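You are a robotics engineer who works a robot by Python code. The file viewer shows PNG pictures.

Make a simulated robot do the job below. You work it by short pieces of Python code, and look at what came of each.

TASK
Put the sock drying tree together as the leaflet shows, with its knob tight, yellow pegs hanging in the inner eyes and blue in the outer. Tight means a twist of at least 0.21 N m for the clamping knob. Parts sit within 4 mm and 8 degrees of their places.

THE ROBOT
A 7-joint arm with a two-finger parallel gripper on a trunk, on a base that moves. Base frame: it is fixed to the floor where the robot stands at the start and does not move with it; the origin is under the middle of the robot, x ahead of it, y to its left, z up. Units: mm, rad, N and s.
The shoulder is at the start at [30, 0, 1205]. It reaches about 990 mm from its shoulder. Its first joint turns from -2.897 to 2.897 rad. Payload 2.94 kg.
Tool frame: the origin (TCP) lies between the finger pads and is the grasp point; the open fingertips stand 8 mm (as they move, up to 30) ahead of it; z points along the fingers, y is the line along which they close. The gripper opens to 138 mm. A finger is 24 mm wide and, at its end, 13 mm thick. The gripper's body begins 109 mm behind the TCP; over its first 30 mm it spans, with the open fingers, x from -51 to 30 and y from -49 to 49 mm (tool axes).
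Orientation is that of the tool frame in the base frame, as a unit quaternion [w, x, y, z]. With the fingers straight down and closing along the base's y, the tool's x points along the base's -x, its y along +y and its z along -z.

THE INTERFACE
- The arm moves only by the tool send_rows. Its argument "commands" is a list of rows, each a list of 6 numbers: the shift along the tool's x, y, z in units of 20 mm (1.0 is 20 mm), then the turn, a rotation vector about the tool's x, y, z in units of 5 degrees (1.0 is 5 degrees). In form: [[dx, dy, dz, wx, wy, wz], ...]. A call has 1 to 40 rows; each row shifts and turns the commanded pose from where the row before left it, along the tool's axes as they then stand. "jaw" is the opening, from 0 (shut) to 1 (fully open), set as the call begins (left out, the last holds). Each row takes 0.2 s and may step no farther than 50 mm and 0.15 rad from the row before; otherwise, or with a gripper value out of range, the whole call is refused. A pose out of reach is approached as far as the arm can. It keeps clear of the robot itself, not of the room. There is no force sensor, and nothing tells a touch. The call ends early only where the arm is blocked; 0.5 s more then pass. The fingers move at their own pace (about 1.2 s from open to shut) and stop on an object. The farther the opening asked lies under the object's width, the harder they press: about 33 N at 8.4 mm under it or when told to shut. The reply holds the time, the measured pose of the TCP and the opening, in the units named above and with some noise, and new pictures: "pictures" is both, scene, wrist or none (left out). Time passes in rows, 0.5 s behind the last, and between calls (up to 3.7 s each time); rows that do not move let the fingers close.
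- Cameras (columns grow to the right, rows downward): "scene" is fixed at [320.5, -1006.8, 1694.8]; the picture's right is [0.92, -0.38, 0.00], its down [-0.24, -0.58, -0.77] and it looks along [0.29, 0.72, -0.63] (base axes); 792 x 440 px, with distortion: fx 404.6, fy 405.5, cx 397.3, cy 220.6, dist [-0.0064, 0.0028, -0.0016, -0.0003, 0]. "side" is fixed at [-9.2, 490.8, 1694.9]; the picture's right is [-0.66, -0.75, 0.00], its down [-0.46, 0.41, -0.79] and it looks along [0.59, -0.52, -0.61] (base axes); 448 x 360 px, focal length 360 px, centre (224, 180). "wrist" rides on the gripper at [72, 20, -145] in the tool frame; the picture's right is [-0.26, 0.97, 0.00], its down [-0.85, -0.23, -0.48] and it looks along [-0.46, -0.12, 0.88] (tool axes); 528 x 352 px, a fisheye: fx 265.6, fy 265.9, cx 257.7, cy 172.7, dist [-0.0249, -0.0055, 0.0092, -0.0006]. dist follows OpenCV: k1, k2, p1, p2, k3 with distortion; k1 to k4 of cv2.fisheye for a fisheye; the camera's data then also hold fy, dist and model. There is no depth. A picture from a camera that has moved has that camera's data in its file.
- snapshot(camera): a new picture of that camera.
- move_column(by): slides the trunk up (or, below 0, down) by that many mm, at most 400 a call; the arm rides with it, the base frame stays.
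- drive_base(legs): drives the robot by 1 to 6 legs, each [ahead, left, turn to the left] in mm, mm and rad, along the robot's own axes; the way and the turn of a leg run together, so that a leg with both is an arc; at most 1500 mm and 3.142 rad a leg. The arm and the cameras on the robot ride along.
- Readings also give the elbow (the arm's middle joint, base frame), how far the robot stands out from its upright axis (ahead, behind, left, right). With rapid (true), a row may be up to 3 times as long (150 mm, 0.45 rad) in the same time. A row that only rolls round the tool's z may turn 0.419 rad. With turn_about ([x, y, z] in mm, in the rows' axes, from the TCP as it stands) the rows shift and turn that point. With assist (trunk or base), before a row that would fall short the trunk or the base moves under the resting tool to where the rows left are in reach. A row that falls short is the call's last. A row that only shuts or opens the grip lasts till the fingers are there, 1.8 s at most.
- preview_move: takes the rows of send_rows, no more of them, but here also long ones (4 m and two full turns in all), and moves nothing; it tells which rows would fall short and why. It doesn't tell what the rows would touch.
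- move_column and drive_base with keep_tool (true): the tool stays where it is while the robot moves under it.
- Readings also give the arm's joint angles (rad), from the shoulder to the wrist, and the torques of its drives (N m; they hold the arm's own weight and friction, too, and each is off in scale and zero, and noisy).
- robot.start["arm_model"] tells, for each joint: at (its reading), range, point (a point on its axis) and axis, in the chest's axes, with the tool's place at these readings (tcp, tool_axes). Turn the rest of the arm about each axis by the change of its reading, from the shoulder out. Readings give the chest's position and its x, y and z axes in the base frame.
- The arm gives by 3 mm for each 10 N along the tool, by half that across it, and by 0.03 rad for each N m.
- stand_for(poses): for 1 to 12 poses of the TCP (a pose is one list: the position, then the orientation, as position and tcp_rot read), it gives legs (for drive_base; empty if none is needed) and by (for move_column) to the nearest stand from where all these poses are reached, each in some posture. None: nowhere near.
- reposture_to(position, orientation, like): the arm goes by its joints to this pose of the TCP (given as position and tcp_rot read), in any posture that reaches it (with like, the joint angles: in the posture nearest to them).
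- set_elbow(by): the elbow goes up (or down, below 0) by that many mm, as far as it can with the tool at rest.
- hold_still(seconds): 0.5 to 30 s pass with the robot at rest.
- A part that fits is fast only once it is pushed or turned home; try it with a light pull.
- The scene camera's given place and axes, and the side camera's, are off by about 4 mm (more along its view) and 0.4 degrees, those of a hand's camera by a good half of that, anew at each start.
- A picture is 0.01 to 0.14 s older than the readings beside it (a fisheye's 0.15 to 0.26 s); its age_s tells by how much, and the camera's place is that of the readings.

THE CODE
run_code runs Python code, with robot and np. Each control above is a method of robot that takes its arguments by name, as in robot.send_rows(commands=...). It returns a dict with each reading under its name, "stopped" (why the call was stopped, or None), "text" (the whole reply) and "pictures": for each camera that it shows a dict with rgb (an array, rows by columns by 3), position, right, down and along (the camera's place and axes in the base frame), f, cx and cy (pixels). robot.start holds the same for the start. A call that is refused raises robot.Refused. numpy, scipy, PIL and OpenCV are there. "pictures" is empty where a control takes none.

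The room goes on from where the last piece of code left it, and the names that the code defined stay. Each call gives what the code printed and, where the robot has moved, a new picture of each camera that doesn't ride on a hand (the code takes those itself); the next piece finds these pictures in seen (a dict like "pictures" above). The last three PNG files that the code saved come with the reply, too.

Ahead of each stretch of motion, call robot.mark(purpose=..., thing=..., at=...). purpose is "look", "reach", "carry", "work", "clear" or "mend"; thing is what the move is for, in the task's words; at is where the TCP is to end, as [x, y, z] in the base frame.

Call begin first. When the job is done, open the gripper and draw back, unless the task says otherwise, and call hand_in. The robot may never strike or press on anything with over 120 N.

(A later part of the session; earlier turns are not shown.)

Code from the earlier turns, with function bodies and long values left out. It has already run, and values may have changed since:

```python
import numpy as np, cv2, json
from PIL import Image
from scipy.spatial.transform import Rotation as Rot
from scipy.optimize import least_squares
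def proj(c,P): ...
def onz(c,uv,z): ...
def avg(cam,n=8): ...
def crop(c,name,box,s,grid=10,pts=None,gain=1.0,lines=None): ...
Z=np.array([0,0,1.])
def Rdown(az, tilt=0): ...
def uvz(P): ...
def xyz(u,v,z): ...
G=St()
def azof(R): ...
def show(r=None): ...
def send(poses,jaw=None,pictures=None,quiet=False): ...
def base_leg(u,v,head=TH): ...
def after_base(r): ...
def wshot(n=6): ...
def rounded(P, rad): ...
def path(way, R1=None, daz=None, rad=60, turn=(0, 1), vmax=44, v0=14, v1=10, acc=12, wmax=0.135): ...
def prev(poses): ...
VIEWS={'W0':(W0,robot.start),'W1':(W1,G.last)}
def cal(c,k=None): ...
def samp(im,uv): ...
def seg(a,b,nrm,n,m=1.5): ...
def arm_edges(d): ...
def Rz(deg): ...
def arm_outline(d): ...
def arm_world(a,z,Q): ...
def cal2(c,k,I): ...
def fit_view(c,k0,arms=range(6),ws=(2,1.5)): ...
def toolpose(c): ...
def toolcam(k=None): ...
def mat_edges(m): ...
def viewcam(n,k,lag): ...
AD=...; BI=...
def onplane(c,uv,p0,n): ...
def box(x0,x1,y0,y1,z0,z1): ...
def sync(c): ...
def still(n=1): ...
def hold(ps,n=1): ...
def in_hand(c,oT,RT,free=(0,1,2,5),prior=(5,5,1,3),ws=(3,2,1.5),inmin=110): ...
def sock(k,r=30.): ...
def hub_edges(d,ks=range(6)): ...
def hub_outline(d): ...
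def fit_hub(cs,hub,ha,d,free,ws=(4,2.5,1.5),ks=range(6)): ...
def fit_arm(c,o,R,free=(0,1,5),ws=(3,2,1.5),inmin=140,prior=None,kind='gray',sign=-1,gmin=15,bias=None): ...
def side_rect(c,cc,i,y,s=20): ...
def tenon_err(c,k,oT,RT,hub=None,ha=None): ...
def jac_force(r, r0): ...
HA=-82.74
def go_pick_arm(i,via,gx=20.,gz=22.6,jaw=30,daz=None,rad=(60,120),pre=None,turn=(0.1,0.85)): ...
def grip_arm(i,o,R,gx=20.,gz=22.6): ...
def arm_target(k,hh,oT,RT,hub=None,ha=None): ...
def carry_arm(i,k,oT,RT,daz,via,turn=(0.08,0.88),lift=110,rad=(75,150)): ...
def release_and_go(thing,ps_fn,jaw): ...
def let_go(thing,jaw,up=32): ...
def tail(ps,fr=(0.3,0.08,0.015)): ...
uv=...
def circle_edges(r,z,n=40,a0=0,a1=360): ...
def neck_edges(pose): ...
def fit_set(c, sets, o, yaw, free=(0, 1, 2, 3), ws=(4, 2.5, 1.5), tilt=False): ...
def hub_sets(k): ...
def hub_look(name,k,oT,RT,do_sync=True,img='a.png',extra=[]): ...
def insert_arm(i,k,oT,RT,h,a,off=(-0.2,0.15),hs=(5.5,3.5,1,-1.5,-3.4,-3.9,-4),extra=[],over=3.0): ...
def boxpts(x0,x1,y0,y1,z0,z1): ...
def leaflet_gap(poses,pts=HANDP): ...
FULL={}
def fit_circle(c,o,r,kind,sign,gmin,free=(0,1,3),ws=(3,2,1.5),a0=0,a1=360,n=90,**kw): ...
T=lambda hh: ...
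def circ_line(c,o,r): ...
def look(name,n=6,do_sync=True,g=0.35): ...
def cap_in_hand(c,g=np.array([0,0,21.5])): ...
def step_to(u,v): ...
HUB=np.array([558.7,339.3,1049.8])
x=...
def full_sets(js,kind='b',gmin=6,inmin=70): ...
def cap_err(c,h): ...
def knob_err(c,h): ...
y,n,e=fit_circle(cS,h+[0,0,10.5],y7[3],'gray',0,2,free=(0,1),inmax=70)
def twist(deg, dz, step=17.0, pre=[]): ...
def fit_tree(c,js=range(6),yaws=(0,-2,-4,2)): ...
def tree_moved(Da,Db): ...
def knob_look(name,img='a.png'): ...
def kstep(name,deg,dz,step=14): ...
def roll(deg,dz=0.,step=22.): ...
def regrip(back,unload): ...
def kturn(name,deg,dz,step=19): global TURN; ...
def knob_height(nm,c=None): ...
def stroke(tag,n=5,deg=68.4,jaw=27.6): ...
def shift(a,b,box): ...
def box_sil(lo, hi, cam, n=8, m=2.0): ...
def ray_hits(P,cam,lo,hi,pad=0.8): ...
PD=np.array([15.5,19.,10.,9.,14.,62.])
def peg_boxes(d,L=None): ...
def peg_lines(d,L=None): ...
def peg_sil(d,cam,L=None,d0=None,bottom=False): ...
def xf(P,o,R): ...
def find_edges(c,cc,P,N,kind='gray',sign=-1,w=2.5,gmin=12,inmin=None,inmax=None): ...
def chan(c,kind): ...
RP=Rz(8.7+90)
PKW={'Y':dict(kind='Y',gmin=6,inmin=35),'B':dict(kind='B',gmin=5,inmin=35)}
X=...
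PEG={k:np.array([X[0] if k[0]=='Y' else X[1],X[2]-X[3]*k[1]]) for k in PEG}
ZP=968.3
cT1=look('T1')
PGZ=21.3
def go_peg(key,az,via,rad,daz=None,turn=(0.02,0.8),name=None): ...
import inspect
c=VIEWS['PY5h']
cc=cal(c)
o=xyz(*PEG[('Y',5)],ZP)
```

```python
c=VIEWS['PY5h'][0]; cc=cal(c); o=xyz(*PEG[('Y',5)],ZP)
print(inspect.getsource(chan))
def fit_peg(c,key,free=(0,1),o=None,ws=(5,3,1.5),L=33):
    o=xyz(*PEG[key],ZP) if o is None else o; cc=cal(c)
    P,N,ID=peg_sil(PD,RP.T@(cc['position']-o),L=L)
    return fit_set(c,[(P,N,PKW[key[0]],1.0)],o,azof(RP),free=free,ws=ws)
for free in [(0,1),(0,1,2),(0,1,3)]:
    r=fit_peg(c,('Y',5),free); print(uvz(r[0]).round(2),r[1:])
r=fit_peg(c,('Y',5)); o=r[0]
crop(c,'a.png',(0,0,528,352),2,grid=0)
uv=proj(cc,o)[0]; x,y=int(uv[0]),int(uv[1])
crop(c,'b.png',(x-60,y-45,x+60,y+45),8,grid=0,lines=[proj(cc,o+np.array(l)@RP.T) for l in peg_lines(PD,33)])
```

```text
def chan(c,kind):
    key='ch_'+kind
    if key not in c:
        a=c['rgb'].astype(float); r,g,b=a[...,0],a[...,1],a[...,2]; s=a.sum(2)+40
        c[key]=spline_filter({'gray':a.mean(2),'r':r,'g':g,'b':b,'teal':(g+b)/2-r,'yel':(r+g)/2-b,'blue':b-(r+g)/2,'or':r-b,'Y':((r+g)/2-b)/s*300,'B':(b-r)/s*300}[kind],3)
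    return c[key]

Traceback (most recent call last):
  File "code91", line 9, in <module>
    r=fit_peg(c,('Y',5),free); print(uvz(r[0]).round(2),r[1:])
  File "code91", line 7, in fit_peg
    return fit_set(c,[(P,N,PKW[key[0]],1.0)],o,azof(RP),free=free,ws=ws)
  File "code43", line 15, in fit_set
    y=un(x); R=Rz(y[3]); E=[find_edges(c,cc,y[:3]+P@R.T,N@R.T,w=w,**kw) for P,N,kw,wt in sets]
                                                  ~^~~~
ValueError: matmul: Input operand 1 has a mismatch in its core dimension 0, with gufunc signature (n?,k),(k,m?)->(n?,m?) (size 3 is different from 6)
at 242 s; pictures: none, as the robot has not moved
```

```python
def fit_pegpose(c,cc,o,R,col,free=(0,1),ws=(5,3,1.5),L=33,bottom=False,d=None,prior=None,mask=None,pivot=None):
    # free: indices of (dx,dy,dz,rx,ry,rz) in the peg's frame
    d=PD if d is None else d; free=list(free); x=np.zeros(len(free)); pv=np.zeros(3) if pivot is None else np.array(pivot,float)
    def T(x):
        k=np.zeros(6); k[free]=x; R2=R@Rot.from_rotvec(np.radians(k[3:])).as_matrix(); return o+R@(k[:3]+pv)-R2@pv,R2
    for w in ws:
        o2,R2=T(x); P,N,ID=peg_sil(d,R2.T@(cc['position']-o2),L=L,bottom=bottom)
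        if mask is not None: m=mask(P,N,ID); P,N,ID=P[m],N[m],ID[m]
        ok,uv,nn=find_edges(c,cc,xf(P,o2,R2),N@R2.T,w=w,**PKW[col])
        def f(x):
            o2,R2=T(x); r=np.sum((proj(cc,o2+P[ok,:3]@R2.T)-uv[ok])*nn[ok],1)
            return r if prior is None else np.r_[r,x/np.array(prior)*0.3]
        s=least_squares(f,x,loss='cauchy',f_scale=0.3); x=s.x
    return T(x)+(x,int(ok.sum()),float(np.median(np.abs(s.fun))),uv[ok])
o=xyz(*PEG[('Y',5)],ZP)
for free in [(0,1),(0,1,2),(0,1,5),(0,1,3,4,5)]:
    r=fit_pegpose(c,cc,o,RP,'Y',free); print(uvz(r[0]).round(2),r[2].round(2),r[3:5])
r=fit_pegpose(c,cc,o,RP,'Y'); o=r[0]
crop(c,'a.png',(0,0,528,352),2,grid=0)
uv=proj(cc,o)[0]; x,y=int(uv[0]),int(uv[1])
crop(c,'b.png',(x-60,y-45,x+60,y+45),8,grid=0,lines=[proj(cc,o+np.array(l)@RP.T) for l in peg_lines(PD,33)])
```

```text
[  89.92 -742.51  968.3 ] [ 1.74 -0.49] (41, 0.2082616474804163)
[  90.29 -741.1   971.78] [ 3.15 -0.85  3.48] (41, 0.16365304925079843)
[  89.85 -742.54  968.3 ] [ 1.72 -0.42  1.15] (41, 0.22552937735649836)
[  89.65 -743.34  968.3 ] [  0.91  -0.21  -3.04 -12.25   0.71] (39, 0.11814953846617432)
at 242 s; pictures: a.png, b.png
```

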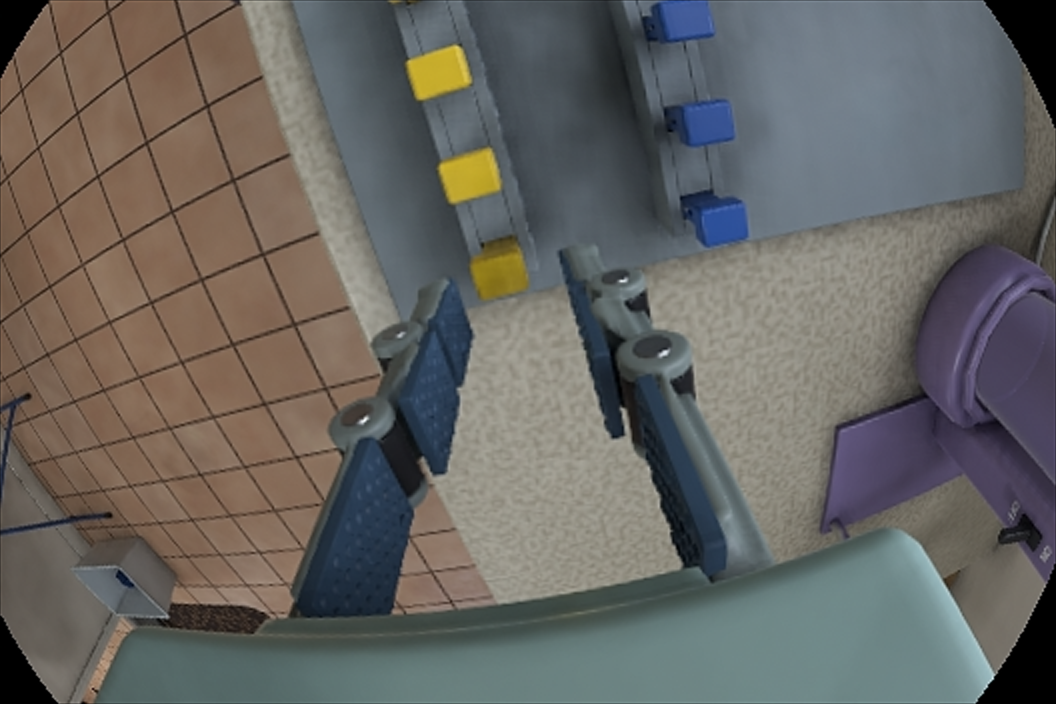

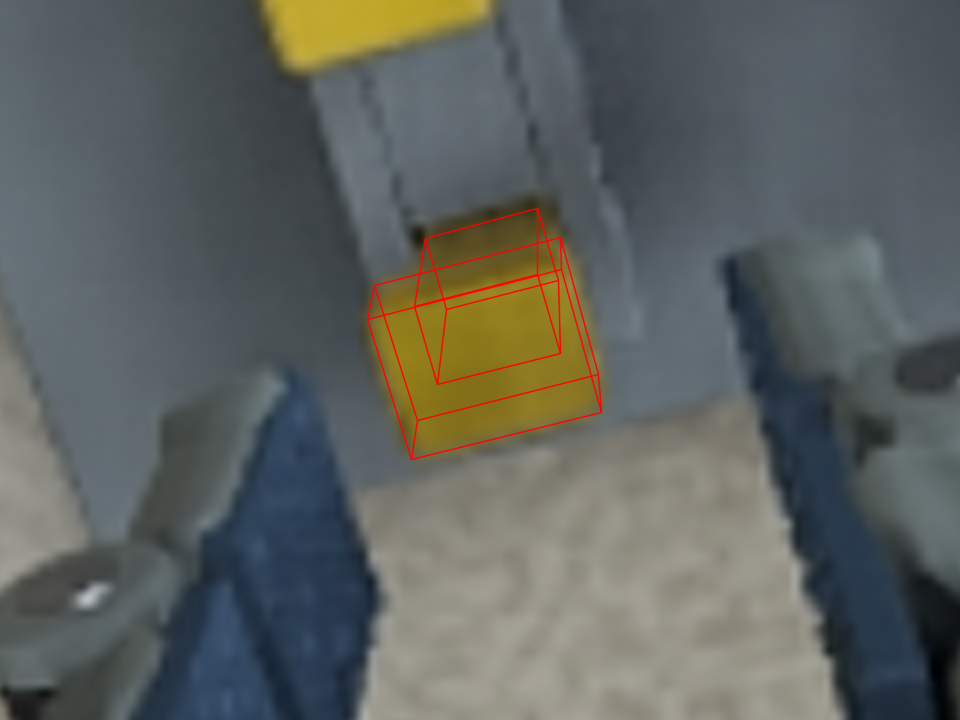

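```python
for key in [('Y',5),('Y',4),('Y',3),('B',5),('B',4),('B',3)]:
    o=xyz(*PEG[key],ZP)
    r=fit_pegpose(c,cc,o,RP,key[0]); r2=fit_pegpose(c,cc,o,RP,key[0],mask=lambda P,N,ID:ID==0)
    print(key,np.round(PEG[key],1),uvz(r[0]).round(2),r[3],round(r[4],2),'| head only',uvz(r2[0]).round(2),r2[3],round(r2[4],2))
print(uvz(G.cp), azof(G.cR), G.cR[:,2])
```

```text
('Y', 5) [  89.4 -744.3] [  89.92 -742.51  968.3 ] 41 0.21 | head only [  89.97 -742.52  968.3 ] 37 0.14
('Y', 4) [  89.4 -704.1] [  88.91 -702.68  968.3 ] 31 0.17 | head only [  88.91 -702.68  968.3 ] 31 0.17
('Y', 3) [  89.4 -664. ] [  90.51 -661.27  968.3 ] 27 0.32 | head only [  90.51 -661.27  968.3 ] 27 0.32
('B', 5) [ 179.4 -744.3] [ 180.94 -742.48  968.3 ] 40 0.15 | head only [ 180.94 -742.49  968.3 ] 33 0.11
('B', 4) [ 179.4 -704.1] [ 181.05 -702.05  968.3 ] 38 0.16 | head only [ 181.07 -702.03  968.3 ] 35 0.17
('B', 3) [ 179.4 -664. ] [ 181.14 -661.74  968.3 ] 25 0.16 | head only [ 181.16 -661.77  968.3 ] 22 0.13
[  95.6766707  -743.31879301 1017.00350378] 98.81179546344407 [ 2.50941285e-03  6.52402126e-04 -9.99996639e-01]
at 242 s; pictures: none, as the robot has not moved
```

```python
def down_peg(key,c,dz=0):
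    cc=cal(c); o=xyz(*PEG[key],ZP); r=fit_pegpose(c,cc,o,RP,key[0],ws=(6,3,1.5),mask=lambda P,N,ID:ID==0)
    print('peg',uvz(r[0]).round(2),r[3],round(r[4],2)); assert r[3]>=20 and r[4]<0.35 and np.linalg.norm(r[0]-o)<5
    tp=r[0]+[0,0,PGZ+dz]+0.1*G.cR[:,1]; az=azof(G.cR); az0=98.7+180*round((az-98.7)/180)
    robot.mark(purpose='reach',thing='%s peg %d'%({'Y':'yellow','B':'blue'}[key[0]],key[1]+1),at=tp.tolist())
    h=G.cp[2]-tp[2]
    ps=tail(path([tp+[0,0,h*0.5],tp],Rdown(az0),rad=[8],vmax=12,v0=8,v1=5,acc=4),fr=(0.2,))
    send(ps); return tp
tp=down_peg(('Y',5),c)
c=look('PY5d',do_sync=False); cc=cal(c)
r=fit_pegpose(c,cc,xyz(89.95,-742.5,ZP),RP,'Y',mask=lambda P,N,ID:ID==0); p,R=toolpose(c); print('in tool',(R.T@(r[0]-p)).round(2),r[3:5])
r3=fit_pegpose(c,cc,r[0],RP,'Y',free=(0,1,2),mask=lambda P,N,ID:ID==0); print('in tool',(R.T@(r3[0]-p)).round(2),r3[3:5])
crop(c,'b.png',(180,80,340,200),6,grid=0,lines=[proj(cc,r[0]+np.array(l)@RP.T) for l in peg_lines(PD,33)])
crop(c,'a.png',(180,80,340,200),6,grid=0,gain=1.3)
```

```text
peg [  89.97 -742.52  968.3 ] 37 0.14
t 243.1 stop None p [ 712.2 -720.   987.2] uv [  90.  -742.1] az 98.9 open 36.5 | err [-0.1  0.4 -2.4] [0.15 0.17 0.22]
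   q [0.77, 1.084, -0.572, 0.951, 0.534, 1.236, 0.311] tq [0.56, -21.37, -2.87, -7.67, -0.15, 0.02, 0.08] base [252.9, -223.0, 0.159] chest [253.4, -224.2, 1205.0]
PY5d tool [  90.99 -743.17  985.94] az 98.97 off cmd (u,v,z) [ 0.92 -0.65 -3.66] rot [ 0.28 -0.02  0.27]
in tool [ 0.25 -0.65 17.64] (37, 0.11733456762010946)
in tool [-0.09 -0.73 18.31] (37, 0.15754790469786542)
at 243 s; pictures: scene, side, b.png, a.png
```

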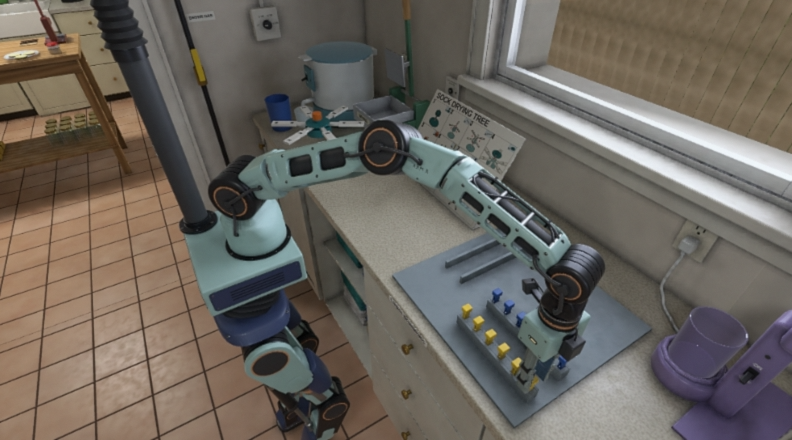

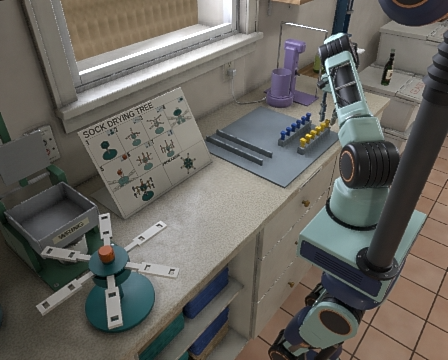

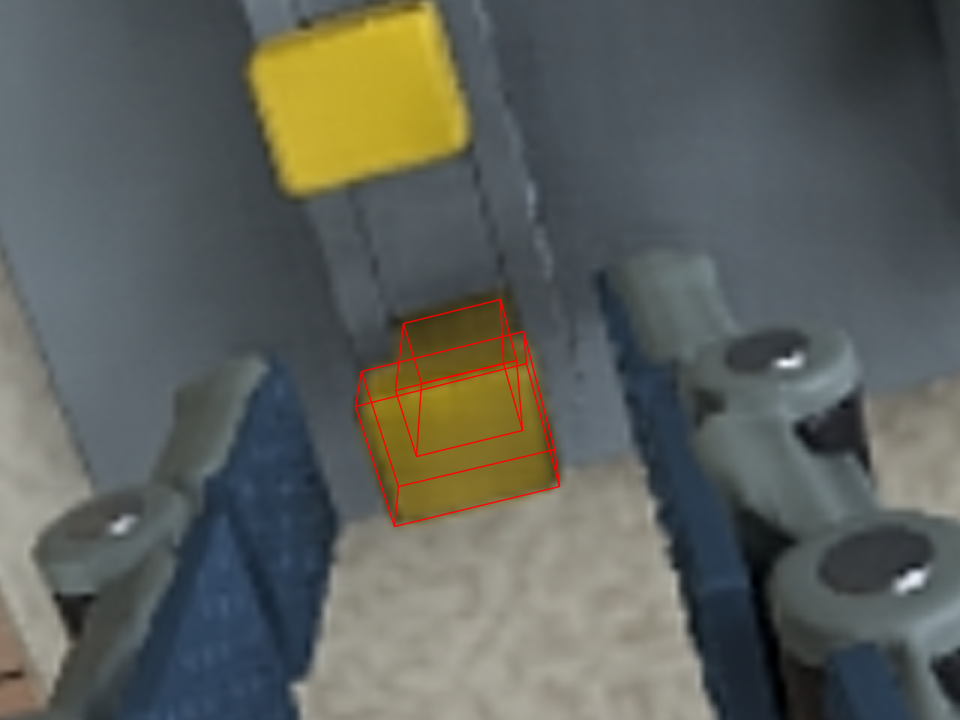

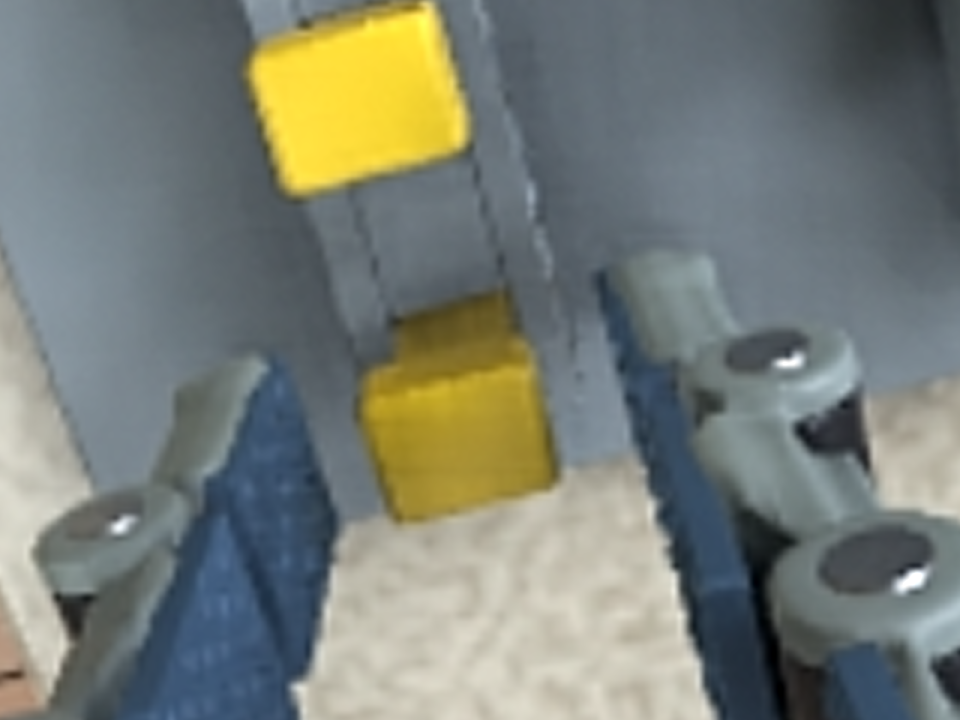

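```python
p=G.cp+G.cR@np.array([0,-0.5,-2.0])
robot.mark(purpose='reach',thing='yellow peg 6',at=p.tolist())
r=send([(p,G.cR)]*3,jaw=0)
c=look('PY5g',do_sync=False); cc=cal(c); p,R=toolpose(c)
tcam=toolcam()
def held(c,col,o=None,R=None,free=(0,1,2),L=33,bottom=False,mask=None,ws=(4,2.5,1.5),prior=None,pivot=None,d=None):
    o=np.array([0,-0.1,20.5]) if o is None else o; R=np.diag([1.,-1,-1]) if R is None else R
    return fit_pegpose(c,tcam,o,R,col,free=free,L=L,bottom=bottom,mask=mask,ws=ws,prior=prior,pivot=pivot,d=d)
for free in [(0,1),(0,1,2),(0,2)]:
    r=held(c,'Y',free=free); print(r[0].round(2),r[3:5])
crop(c,'b.png',(200,100,320,190),8,grid=0,lines=[proj(tcam,r[0]+np.array(l)@r[1].T) for l in peg_lines(PD,33)])
crop(c,'a.png',(200,100,320,190),8,grid=0,gain=1.3)
```

```text
t 243.7 stop None p [ 713.4 -721.9  990.7] uv [  90.9 -744.2] az 98.9 open 19.8 | err [ 1.5 -1.5 -0.9] [0.15 0.17 0.22]
   q [0.773, 1.084, -0.574, 0.948, 0.532, 1.241, 0.311] tq [0.46, -21.72, -2.77, -7.57, -0.07, -0.09, -0.01] base [252.9, -223.0, 0.159] chest [253.3, -224.1, 1205.0]
PY5g tool [  89.21 -744.19  990.84] az 98.92 off cmd (u,v,z) [-0.36 -1.67 -0.76] rot [0.28 0.04 0.22]
[ 0.98 -0.35 20.5 ] (42, 0.1877915385067822)
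[-0.15 -0.67 22.93] (42, 0.1913084964370517)
[ 1.5  -0.1  19.45] (42, 0.25231261790356974)
at 244 s; pictures: scene, side, b.png, a.png
```

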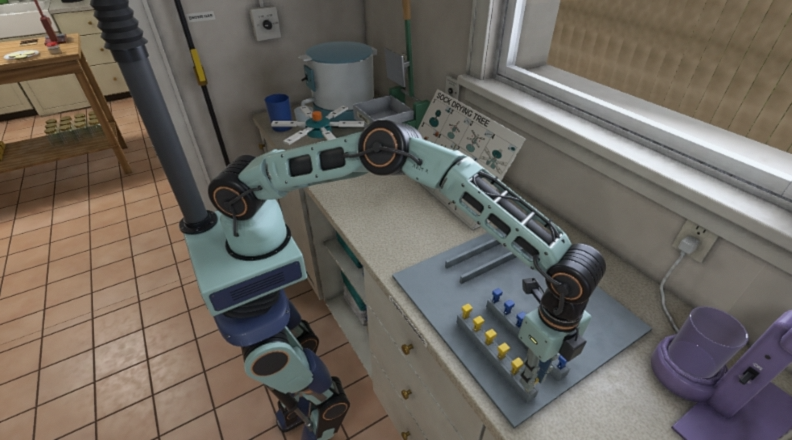

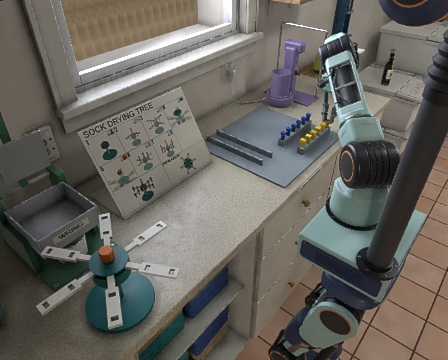

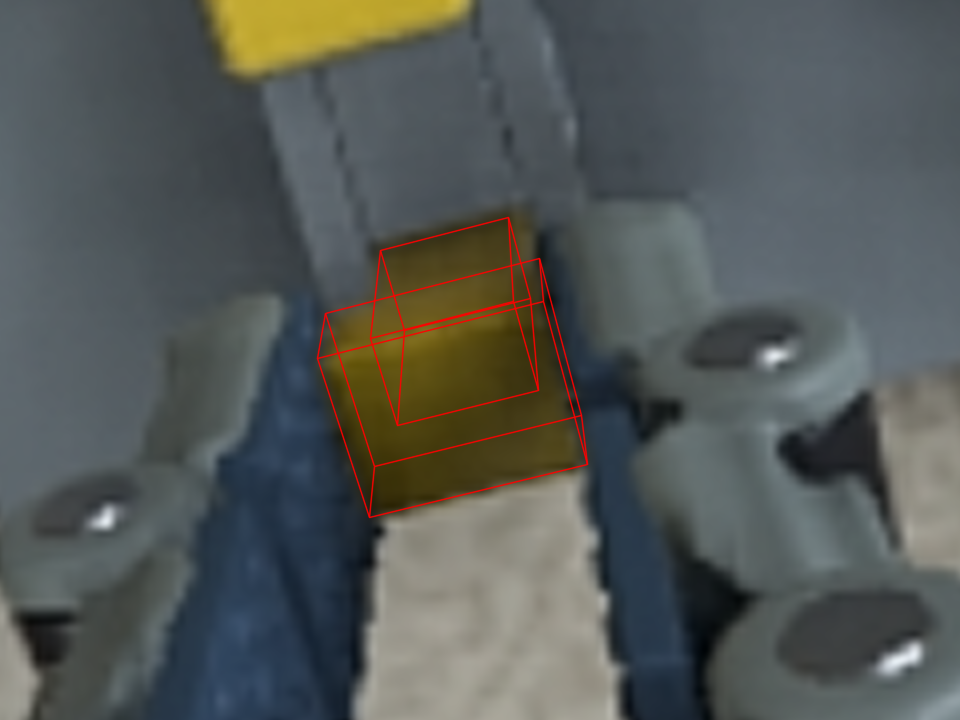

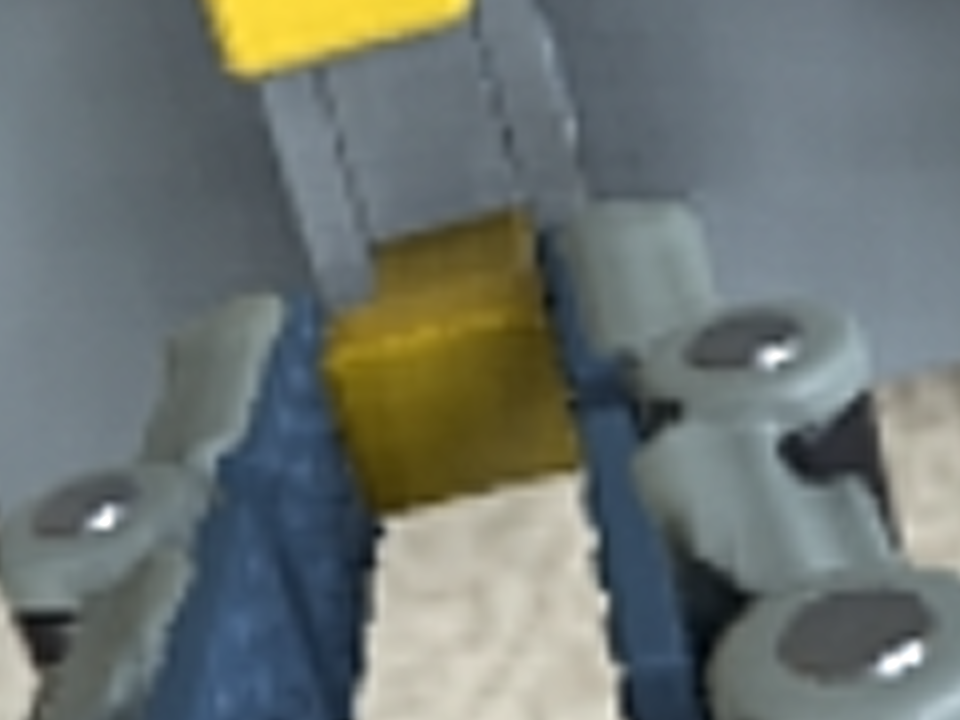

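```python
cT=VIEWS['T1'][0]; ccT=cal(cT); print(uvz(toolpose(cT)[0]),azof(toolpose(cT)[1]))
for j in range(6):
    o,R=FULL[j]; print(j,o.round(2),'r %.2f'%np.hypot(*o[:2]),'az %.2f'%(azof(R)-60*j),Rot.from_matrix(Rz(azof(R)).T@R).as_rotvec(degrees=True).round(2))
L=[]
for j in range(6):
    o=HUB+Rz(HA)@FULL[j][0]; R=Rz(HA)@FULL[j][1]
    L+= [proj(ccT,o+np.array(l)@R.T) for l in arm_outline(AD)]
crop(cT,'a.png',(0,0,528,352),2,grid=0,lines=L)
print([k for k in VIEWS])
```

```text
[  98.50662917  327.22098684 1165.782364  ] 79.9357123393595
0 [22.65 -0.09  7.6 ] r 22.65 az 0.19 [ 0.01  1.89 -0.  ]
1 [11.71 19.6   7.59] r 22.83 az -0.00 [-0.    2.09  0.  ]
2 [-10.86  19.59   7.6 ] r 22.40 az 0.19 [ 0.01  1.89 -0.  ]
3 [-22.29  -0.17   7.6 ] r 22.29 az -359.99 [ 0.    2.65 -0.  ]
4 [-11.01 -19.48   7.6 ] r 22.37 az -359.97 [ 0.    1.41 -0.  ]
5 [ 11.64 -19.26   7.6 ] r 22.51 az -360.16 [-0.    1.46  0.  ]
['W0', 'W1', 'W2', 'W3', 'W3b', 'W4', 'W5', 'W6', 'W7', 'W8', 'W9', 'W10', 'W11', 'W12', 'W13', 'A1h', 'A1g', 'A1s', 'A1m', 'A1p', 'A1q', 'A1r', 'A2h', 'A2g', 'A2s', 'A2m', 'A2p', 'A3h', 'A3g', 'A3s', 'A3m', 'A3p', 'A4h', 'A4g', 'A4s', 'A4m', 'A4p', 'H5', 'A5h', 'A5g', 'A5s', 'A5m', 'A5n', 'A5p', 'H6', 'Ch', 'Cg', 'Cs', 'Cm', 'Cp', 'H7', 'Kh', 'Kg', 'Ks', 'Km', 'K1', 'K2', 'K3', 'K4', 'K5', 'K6', 'K7_0', 'K7_1', 'K7_2', 'K7_3', 'K7_4', 'K7_5', 'K8', 'K9_0', 'K9_1', 'K9_2', 'K9_3', 'K9_4', 'K9_5', 'K10', 'K10_0', 'K10_1', 'K10_2', 'K10_3', 'K10_4', 'K11', 'K11_0', 'K11_1', 'K11_2', 'K12_0', 'K12_1', 'K12_2', 'K12_3', 'K12_4', 'K12_5', 'K13_0', 'K13_1', 'K13_2', 'T1', 'PY5h', 'PY5d', 'PY5g']
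at 244 s; pictures: a.png
```

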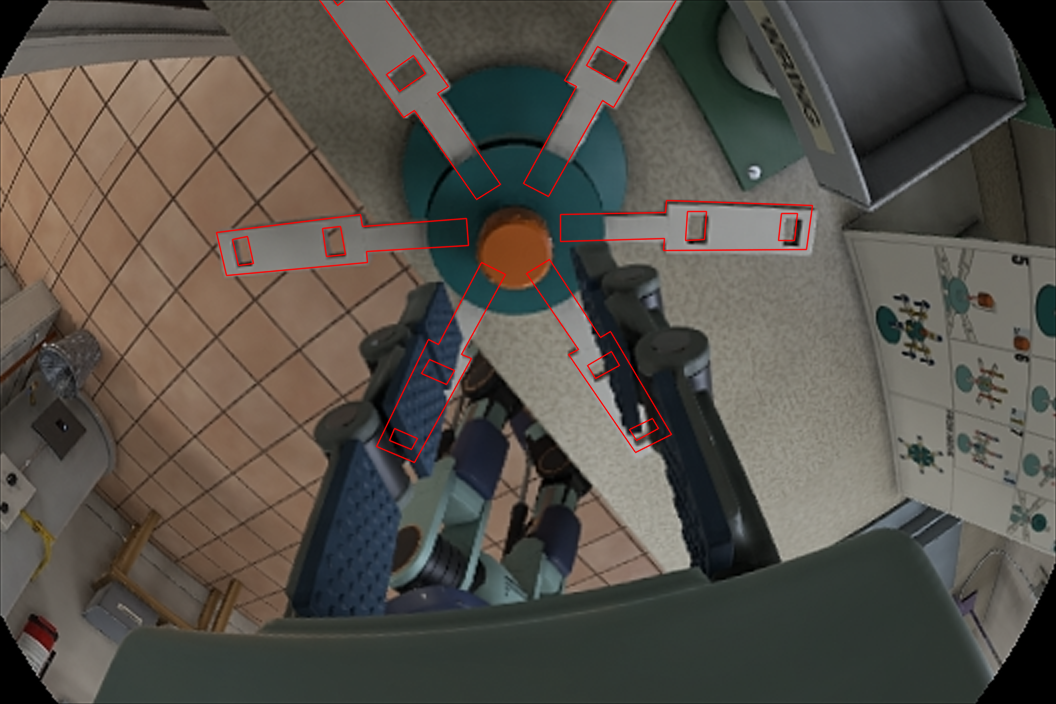

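```python
def mkFULL(r0,z0,pitch,dyaw=None,dr=None):
    F={}
    for j in range(6):
        Rj=Rz(60*j+(0 if dyaw is None else dyaw[j])); F[j]=(Rz(60*j)@np.array([r0+(0 if dr is None else dr[j]),0,z0]),Rj@Rot.from_euler('y',pitch,degrees=True).as_matrix())
    return F
PA,NA=arm_edges(AD)
def fit_sym(cs,x0,free,ws=(4,2.5,1.5)):
    # x: r0,z0,pitch, then per picture (x,y,z,yaw)
    x=np.array(x0,float)
    def pts(x,i):
        F=mkFULL(*x[:3]); h=x[3+4*i:6+4*i]; R=Rz(x[6+4*i])
        return np.vstack([h+(F[j][0]+PA@F[j][1].T)@R.T for j in range(6)]),np.vstack([NA@F[j][1].T@R.T for j in range(6)])
    for w in ws:
        E=[find_edges(c,cal(c),*pts(x,i),kind='b',w=w,gmin=5,inmin=50) for i,c in enumerate(cs)]; ccs=[cal(c) for c in cs]
        def f(y):
            z=x.copy(); z[free]=y
            return np.concatenate([np.sum((proj(cc,pts(z,i)[0][ok])-uv[ok])*nn[ok],1)+BI for i,(cc,(ok,uv,nn)) in enumerate(zip(ccs,E))])
        s=least_squares(f,x[free],loss='cauchy',f_scale=0.3); x[free]=s.x
    return x,[int(e[0].sum()) for e in E],np.median(np.abs(s.fun))
for names in (['T1'],['K13_2'],['K13_1'],['T1','K13_2','K13_1','K13_0']):
    cs=[VIEWS[n][0] for n in names]; x0=[22.5,7.0,0.3]+list(np.r_[HUB,HA-0.2])*len(cs)
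    for free in ([2]+list(range(3,len(x0))),[0,2]+list(range(3,len(x0)))):
        x,n,e=fit_sym(cs,x0,free); print(names,x[:3].round(2),[np.r_[uvz(x[3+4*i:6+4*i]),x[6+4*i]].round(2).tolist() for i in range(len(cs))],n,round(e,3))
```

```text
['T1'] [22.5   7.   -0.22] [[98.5, 326.61, 1049.55, -82.98]] [599] 0.217
['T1'] [22.78  7.   -0.35] [[98.39, 326.44, 1048.75, -82.98]] [602] 0.219
['K13_2'] [22.5   7.    0.19] [[97.51, 328.53, 1050.01, -84.9]] [518] 0.255
['K13_2'] [22.92  7.    0.05] [[97.32, 328.28, 1049.07, -84.89]] [515] 0.242
['K13_1'] [22.5  7.   0.2] [[97.64, 327.41, 1050.85, -84.35]] [563] 0.276
['K13_1'] [23.05  7.   -0.03] [[97.44, 327.06, 1049.53, -84.35]] [566] 0.255
['T1', 'K13_2', 'K13_1', 'K13_0'] [22.5   7.    0.15] [[98.52, 326.65, 1050.27, -82.98], [97.51, 328.53, 1049.94, -84.9], [97.64, 327.4, 1050.75, -84.35], [98.46, 327.8, 1049.67, -83.13]] [602, 518, 564, 629] 0.243
['T1', 'K13_2', 'K13_1', 'K13_0'] [ 2.287e+01  7.000e+00 -1.000e-02] [[98.36, 326.43, 1049.19, -82.98], [97.34, 328.3, 1049.05, -84.89], [97.5, 327.17, 1049.85, -84.35], [98.37, 327.55, 1048.77, -83.13]] [602, 518, 565, 631] 0.236
at 244 s; pictures: none, as the robot has not moved
```

```python
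FULL_OLD=FULL; FULL=mkFULL(22.8,7.3,0.0); HUB=xyz(98.5,327.5,1049.5); HA=-83.0
def eye(k,which,hub=None,ha=None):
    hub=HUB if hub is None else hub; ha=HA if ha is None else ha
    return hub+Rz(ha+60*k)@np.array([22.8+(AD[4] if which=='in' else AD[5]),0,7.3])
print([uvz(eye(k,w)).round(0).tolist() for w in ('in','out') for k in range(6)])
e=eye(0,'in'); hov=e+[0,0,99]; tR=Rdown(HA+180)
ps=tail(path([G.cp+[0,0,150],hov+[0,0,30],hov],tR,rad=[68,28],turn=(0.15,0.85),v0=8,acc=10)); print(len(ps)); prev(ps)
print([uvz(p).round(0).tolist() for p,R in ps]); print(leaflet_gap(ps))
```

```text
[[96.0, 235.0, 1057.0], [178.0, 279.0, 1057.0], [180.0, 372.0, 1057.0], [101.0, 420.0, 1057.0], [19.0, 376.0, 1057.0], [17.0, 283.0, 1057.0], [94.0, 179.0, 1057.0], [225.0, 249.0, 1057.0], [230.0, 398.0, 1057.0], [103.0, 476.0, 1057.0], [-28.0, 406.0, 1057.0], [-33.0, 257.0, 1057.0]]
32
preview: every row is in reach
[[90.0, -743.0, 1004.0], [90.0, -743.0, 1026.0], [90.0, -743.0, 1058.0], [90.0, -740.0, 1098.0], [90.0, -716.0, 1133.0], [90.0, -675.0, 1145.0], [90.0, -632.0, 1147.0], [91.0, -590.0, 1149.0], [91.0, -547.0, 1150.0], [91.0, -504.0, 1152.0], [91.0, -461.0, 1154.0], [92.0, -418.0, 1156.0], [92.0, -375.0, 1158.0], [92.0, -332.0, 1160.0], [92.0, -289.0, 1162.0], [93.0, -246.0, 1164.0], [93.0, -204.0, 1166.0], [93.0, -161.0, 1168.0], [94.0, -118.0, 1170.0], [94.0, -75.0, 1172.0], [94.0, -32.0, 1174.0], [94.0, 11.0, 1176.0], [95.0, 54.0, 1178.0], [95.0, 97.0, 1180.0], [95.0, 140.0, 1182.0], [95.0, 181.0, 1183.0], [96.0, 215.0, 1184.0], [96.0, 233.0, 1170.0], [96.0, 234.0, 1160.0], [96.0, 235.0, 1157.0], [96.0, 235.0, 1156.0], [96.0, 235.0, 1156.0]]
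280.5
at 244 s; pictures: scene, side
```

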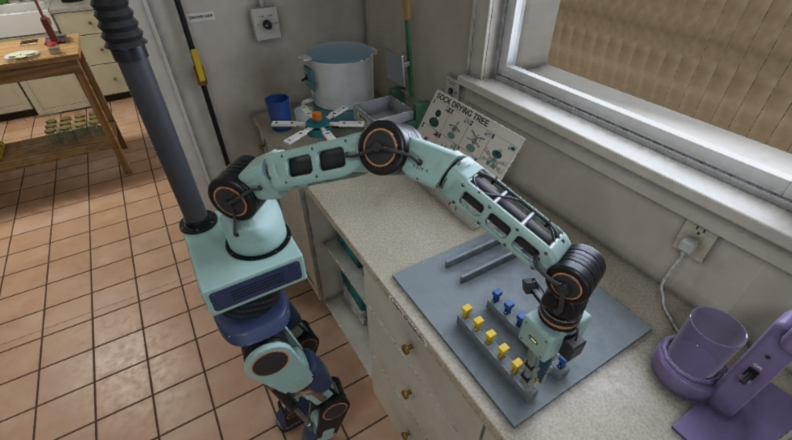

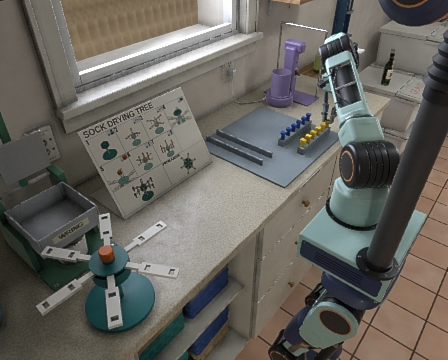

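```python
ps=tail(path([G.cp+[0,0,150],hov+[0,0,30],hov],tR,rad=[68,28],turn=(0.15,0.85),v0=6,acc=8))
robot.mark(purpose='carry',thing='yellow peg 6',at=(e+[0,0,31]).tolist())
send(ps); c=look('PY5s'); cc=cal(c); R0=G.last
r=fit_tree(c,yaws=(0,)); print(uvz(r[0]).round(2),r[1:])
crop(c,'a.png',(0,0,528,352),2,grid=0)
crop(c,'b.png',(200,70,320,190),8,grid=0,gain=1.3)
```

```text
t 250.5 stop None p [ 567.3  245.9 1153.8] uv [ 92.8 234.6] az 97.4 open 19.8 | err [-2.8 -0.6 -2. ] [ 0.25 -0.07  0.38]
   q [-0.946, 0.497, -0.113, 1.403, 0.059, 1.241, 2.424] tq [0.33, -16.23, 0.1, -8.77, -0.13, -0.16, 0.02] base [252.9, -223.0, 0.159] chest [253.3, -224.0, 1205.0]
PY5s tool [  93.18  234.94 1154.32] az 97.40 off cmd (u,v,z) [-2.57  0.26 -1.48] rot [ 0.21 -0.11  0.4 ]
[  98.85  328.13 1047.46] (np.float64(-82.89691329688947), [85, 138, 0, 0, 90, 137], 0.20862396609145822)
at 251 s; pictures: scene, side, a.png, b.png
```

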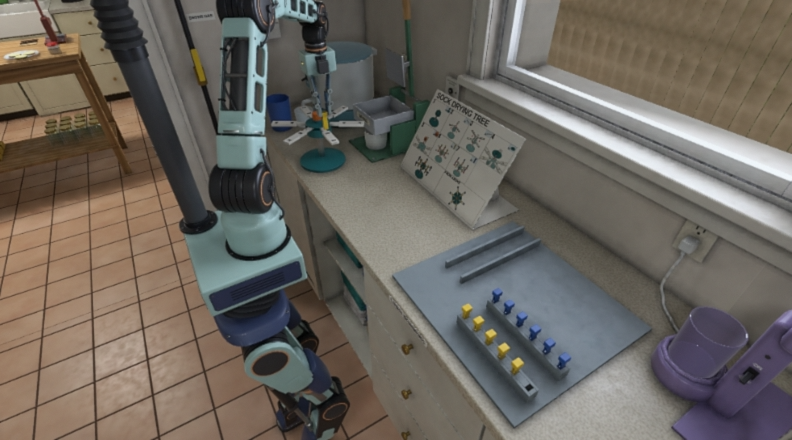

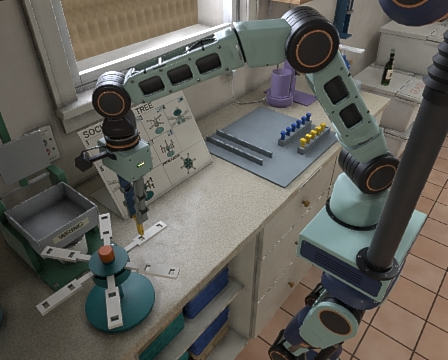

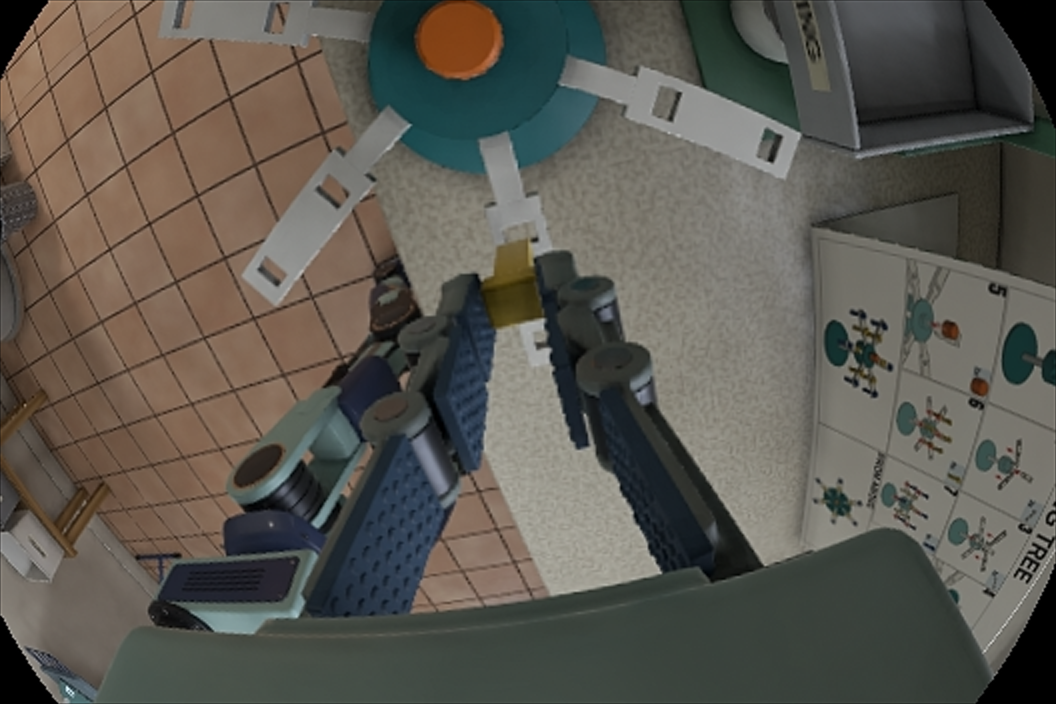

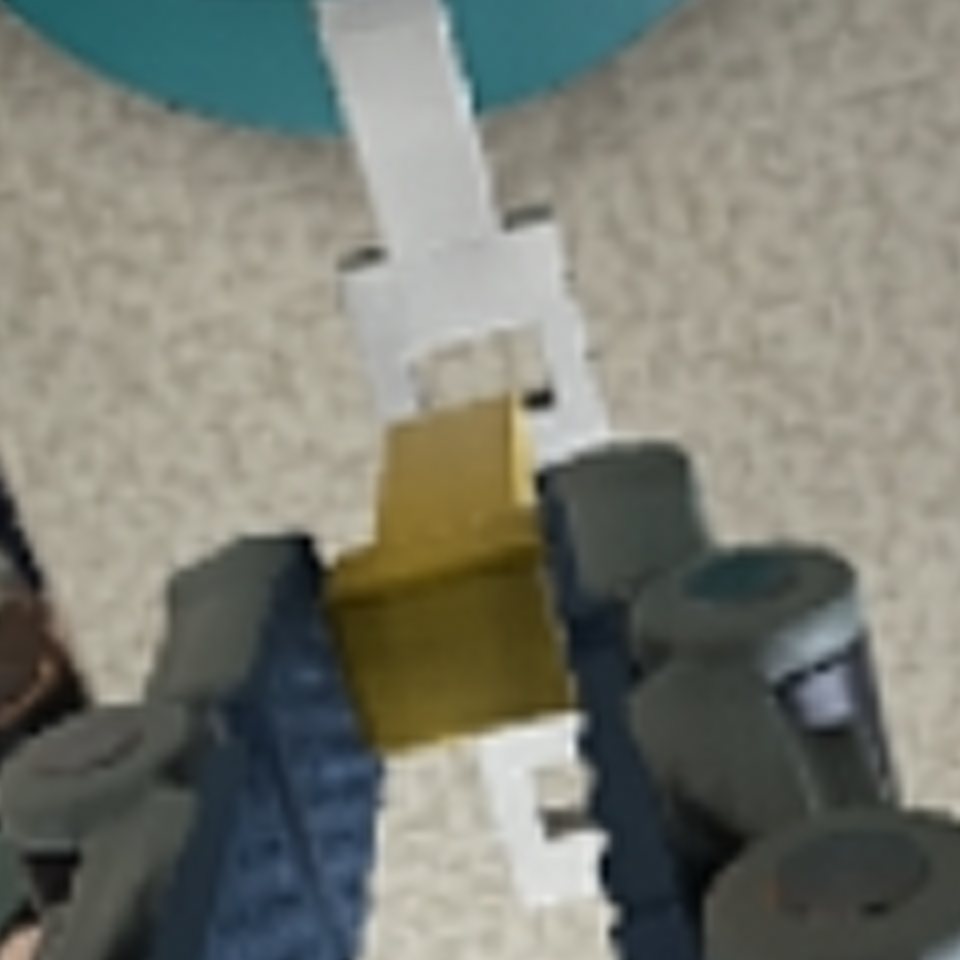

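```python
def fit_dims(c,col,o,R,d,freep=(0,1),freed=(4,5),ws=(4,2.5,1.5)):
    x=np.r_[np.zeros(len(freep)),np.array(d)[list(freed)]]
    def un(x):
        k=np.zeros(6); k[list(freep)]=x[:len(freep)]; dd=np.array(d,float); dd[list(freed)]=x[len(freep):]
        return o+R@k[:3],R@Rot.from_rotvec(np.radians(k[3:])).as_matrix(),dd
    for w in ws:
        o2,R2,d2=un(x); cam=R2.T@(tcam['position']-o2); P,N,ID=peg_sil(d2,cam,bottom=True)
        ok,uv,nn=find_edges(c,tcam,xf(P,o2,R2),N@R2.T,w=w,**PKW[col])
        def f(x):
            o3,R3,d3=un(x); P3=peg_sil(d3,cam,d0=d2,bottom=True)[0]
            return np.sum((proj(tcam,o3+P3[ok,:3]@R3.T)-uv[ok])*nn[ok],1)
        s=least_squares(f,x,loss='cauchy',f_scale=0.3); x=s.x
    return un(x)+(x,int(ok.sum()),np.median(np.abs(s.fun)),uv[ok])
RH=np.diag([1.,-1,-1])
for z0 in (20,21.5,23):
  for fp,fd in [((0,1),(4,5)),((0,1,3),(4,5)),((0,1,3,4),(4,5)),((0,1,3),(0,1,2,4,5))]:
    r=fit_dims(c,'Y',np.array([0.5,-0.3,z0]),RH,np.r_[PD[:3],9,14,62],fp,fd); print(z0,r[0].round(2),r[2].round(2),r[3][2:len(fp)].round(2),r[4],round(r[5],3))
r=fit_dims(c,'Y',np.array([0.5,-0.3,21.5]),RH,np.r_[PD[:3],9,14,62],(0,1,3),(4,5))
crop(c,'b.png',(225,100,290,175),13,grid=0,gain=1.3,lines=[proj(tcam,r[0]+np.array(l)@r[1].T) for l in peg_lines(r[2])],pts=r[6])
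p,R=toolpose(c)
for cam in ('side','scene'):
    s=avg(cam,10); VIEWS['PY5s_'+cam]=(s,None); uv=proj(s,p+R@np.array([0,0,55]))[0]; x,y=int(uv[0]),int(uv[1])
    crop(s,cam+'.png',(x-30,y-28,x+30,y+28),15,grid=0,gain=1.2,lines=[proj(s,p+(r[0]+np.array(l)@r[1].T)@R.T) for l in peg_lines(r[2])])
```

```text
20 [ 1.37 -0.08 20.  ] [15.1  19.04 10.2   9.   12.39 52.38] [] 52 0.163
20 [ 1.38 -0.11 20.  ] [15.1  19.04 10.2   9.   12.53 52.32] [-0.18] 51 0.147
20 [ 1.77  0.02 20.  ] [15.1  19.04 10.2   9.   13.31 95.38] [2.67 7.91] 83 0.099
20 [ 1.57 -0.91 20.  ] [15.47 17.31  6.34  9.   11.26 51.82] [-0.58] 61 0.109
21.5 [ 0.68 -0.36 21.5 ] [15.1  19.04 10.2   9.   12.35 53.19] [] 56 0.165
21.5 [ 0.68 -0.38 21.5 ] [15.1  19.04 10.2   9.   12.66 53.16] [-0.26] 54 0.145
21.5 [ 1.07 -0.25 21.5 ] [15.1  19.04 10.2   9.   13.26 92.09] [2.51 7.45] 80 0.096
21.5 [ 0.92 -1.09 21.5 ] [15.58 17.48  6.52  9.   11.39 52.4 ] [-0.55] 60 0.094
23 [-2.0e-02 -6.3e-01  2.3e+01] [15.1  19.04 10.2   9.   12.4  54.04] [] 58 0.193
23 [-1.0e-02 -6.4e-01  2.3e+01] [15.1  19.04 10.2   9.   12.47 54.01] [-0.09] 58 0.173
23 [ 0.38 -0.55 23.  ] [15.1  19.04 10.2   9.   13.16 87.6 ] [2.26 6.81] 80 0.111
23 [ 0.29 -1.28 23.  ] [15.72 17.65  6.58  9.   11.52 53.01] [-0.54] 60 0.097
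at 251 s; pictures: b.png, side.png, scene.png
```

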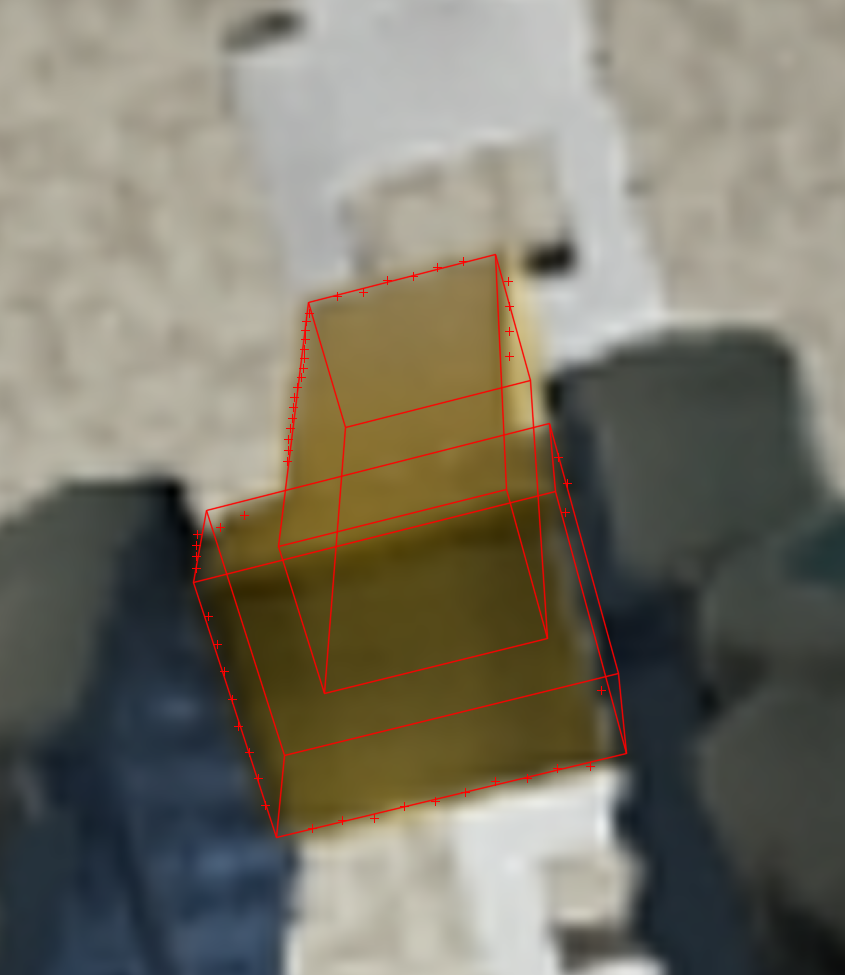

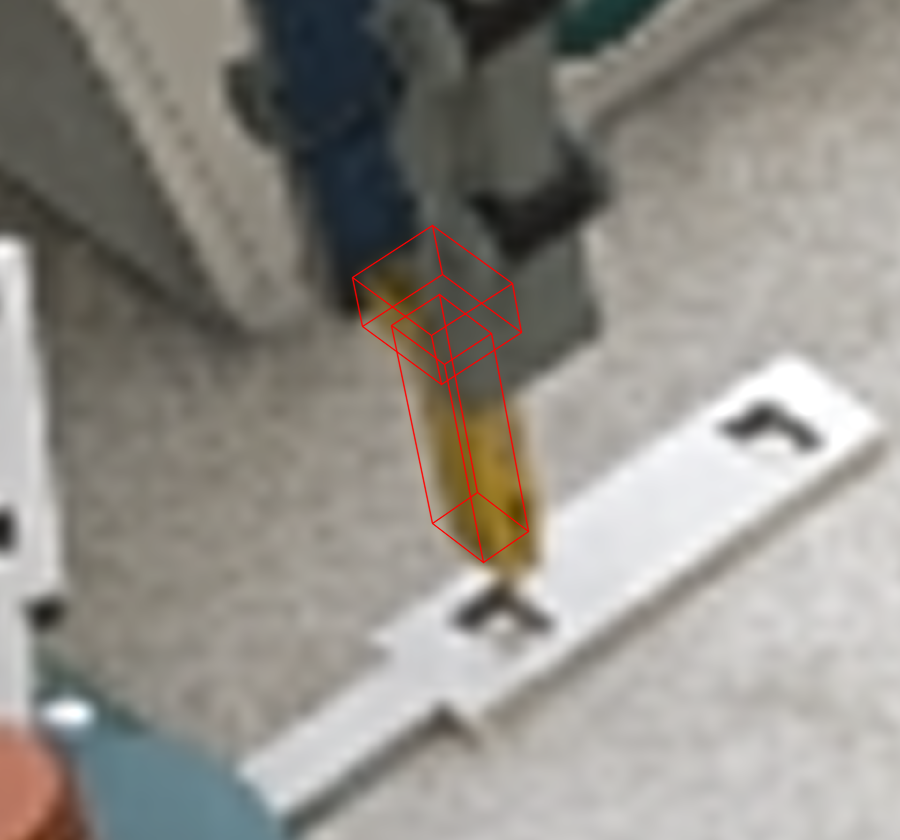

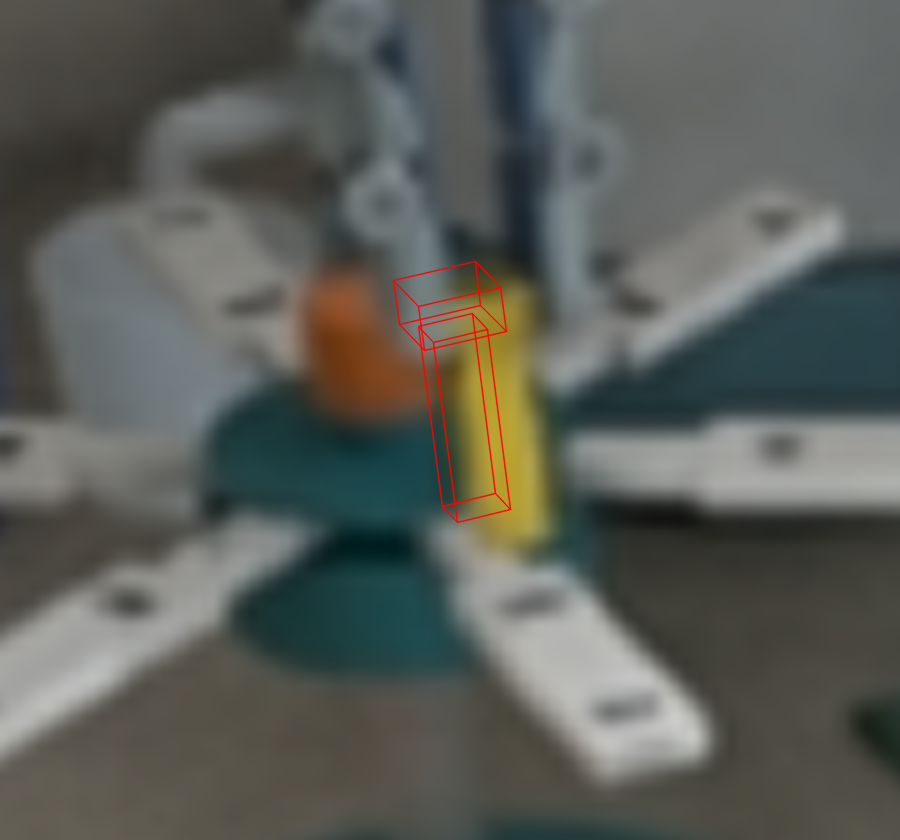

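```python
hub,ha,_,_=fit_tree(c,yaws=(0,))
def align(s,hub,ha,js=range(6)):
    P=np.vstack([hub+(FULL[j][0]+PA@FULL[j][1].T)@Rz(ha).T for j in js]); N=np.vstack([NA@FULL[j][1].T@Rz(ha).T for j in js])
    # use only the edges on the far side (top outline = silhouette)
    vis=np.sum(N*(s['position']-P),1)<0; P,N=P[vis],N[vis]
    im=chan(s,'b'); uv=proj(s,P); n=proj(s,P+N*0.5)-uv
    Tn=np.cross(N,Z); t=proj(s,P+Tn*0.3)-uv; t/=np.linalg.norm(t,axis=1,keepdims=True); nn=np.stack([t[:,1],-t[:,0]],1); nn*=np.sign(np.sum(n*nn,1))[:,None]
    best=[]
    for dx in np.arange(-5,5.01,0.1):
        for dy in np.arange(-5,5.01,0.1):
            q=uv+[dx,dy]; best.append((np.mean(samp(im,q-0.5*nn)-samp(im,q+0.5*nn)),dx,dy))
    b=max(best); d=dict(s); d['cx']=s['cx']+b[1]; d['cy']=s['cy']+b[2]; return d,b
SS={}
for cam in ('side','scene'):
    s=VIEWS['PY5s_'+cam][0]; s2,b=align(s,hub,ha); SS[cam]=s2; print(cam,np.round(b,2))
    uv=proj(s2,p+R@np.array([0,0,65]))[0]; x,y=int(uv[0]),int(uv[1])
    Ls=[proj(s2,p+(r[0]+np.array(l)@r[1].T)@R.T) for l in peg_lines(np.r_[PD[:3],9,13.5,62])]
    for j in range(6): Ls+=[proj(s2,hub+(FULL[j][0]+np.array(l)@FULL[j][1].T)@Rz(ha).T) for l in arm_outline(AD)]
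    a=crop(s,None,(x-17,y-22,x+17,y+22),20,grid=0,gain=1.2,lines=Ls); b=crop(s,None,(x-17,y-22,x+17,y+22),20,grid=0,gain=1.2)
    Image.fromarray(np.hstack([a,b])).save(cam+'.png')
```

```text
side [42.24  1.   -0.5 ]
scene [25.35  2.1  -0.2 ]
at 251 s; pictures: side.png, scene.png
```

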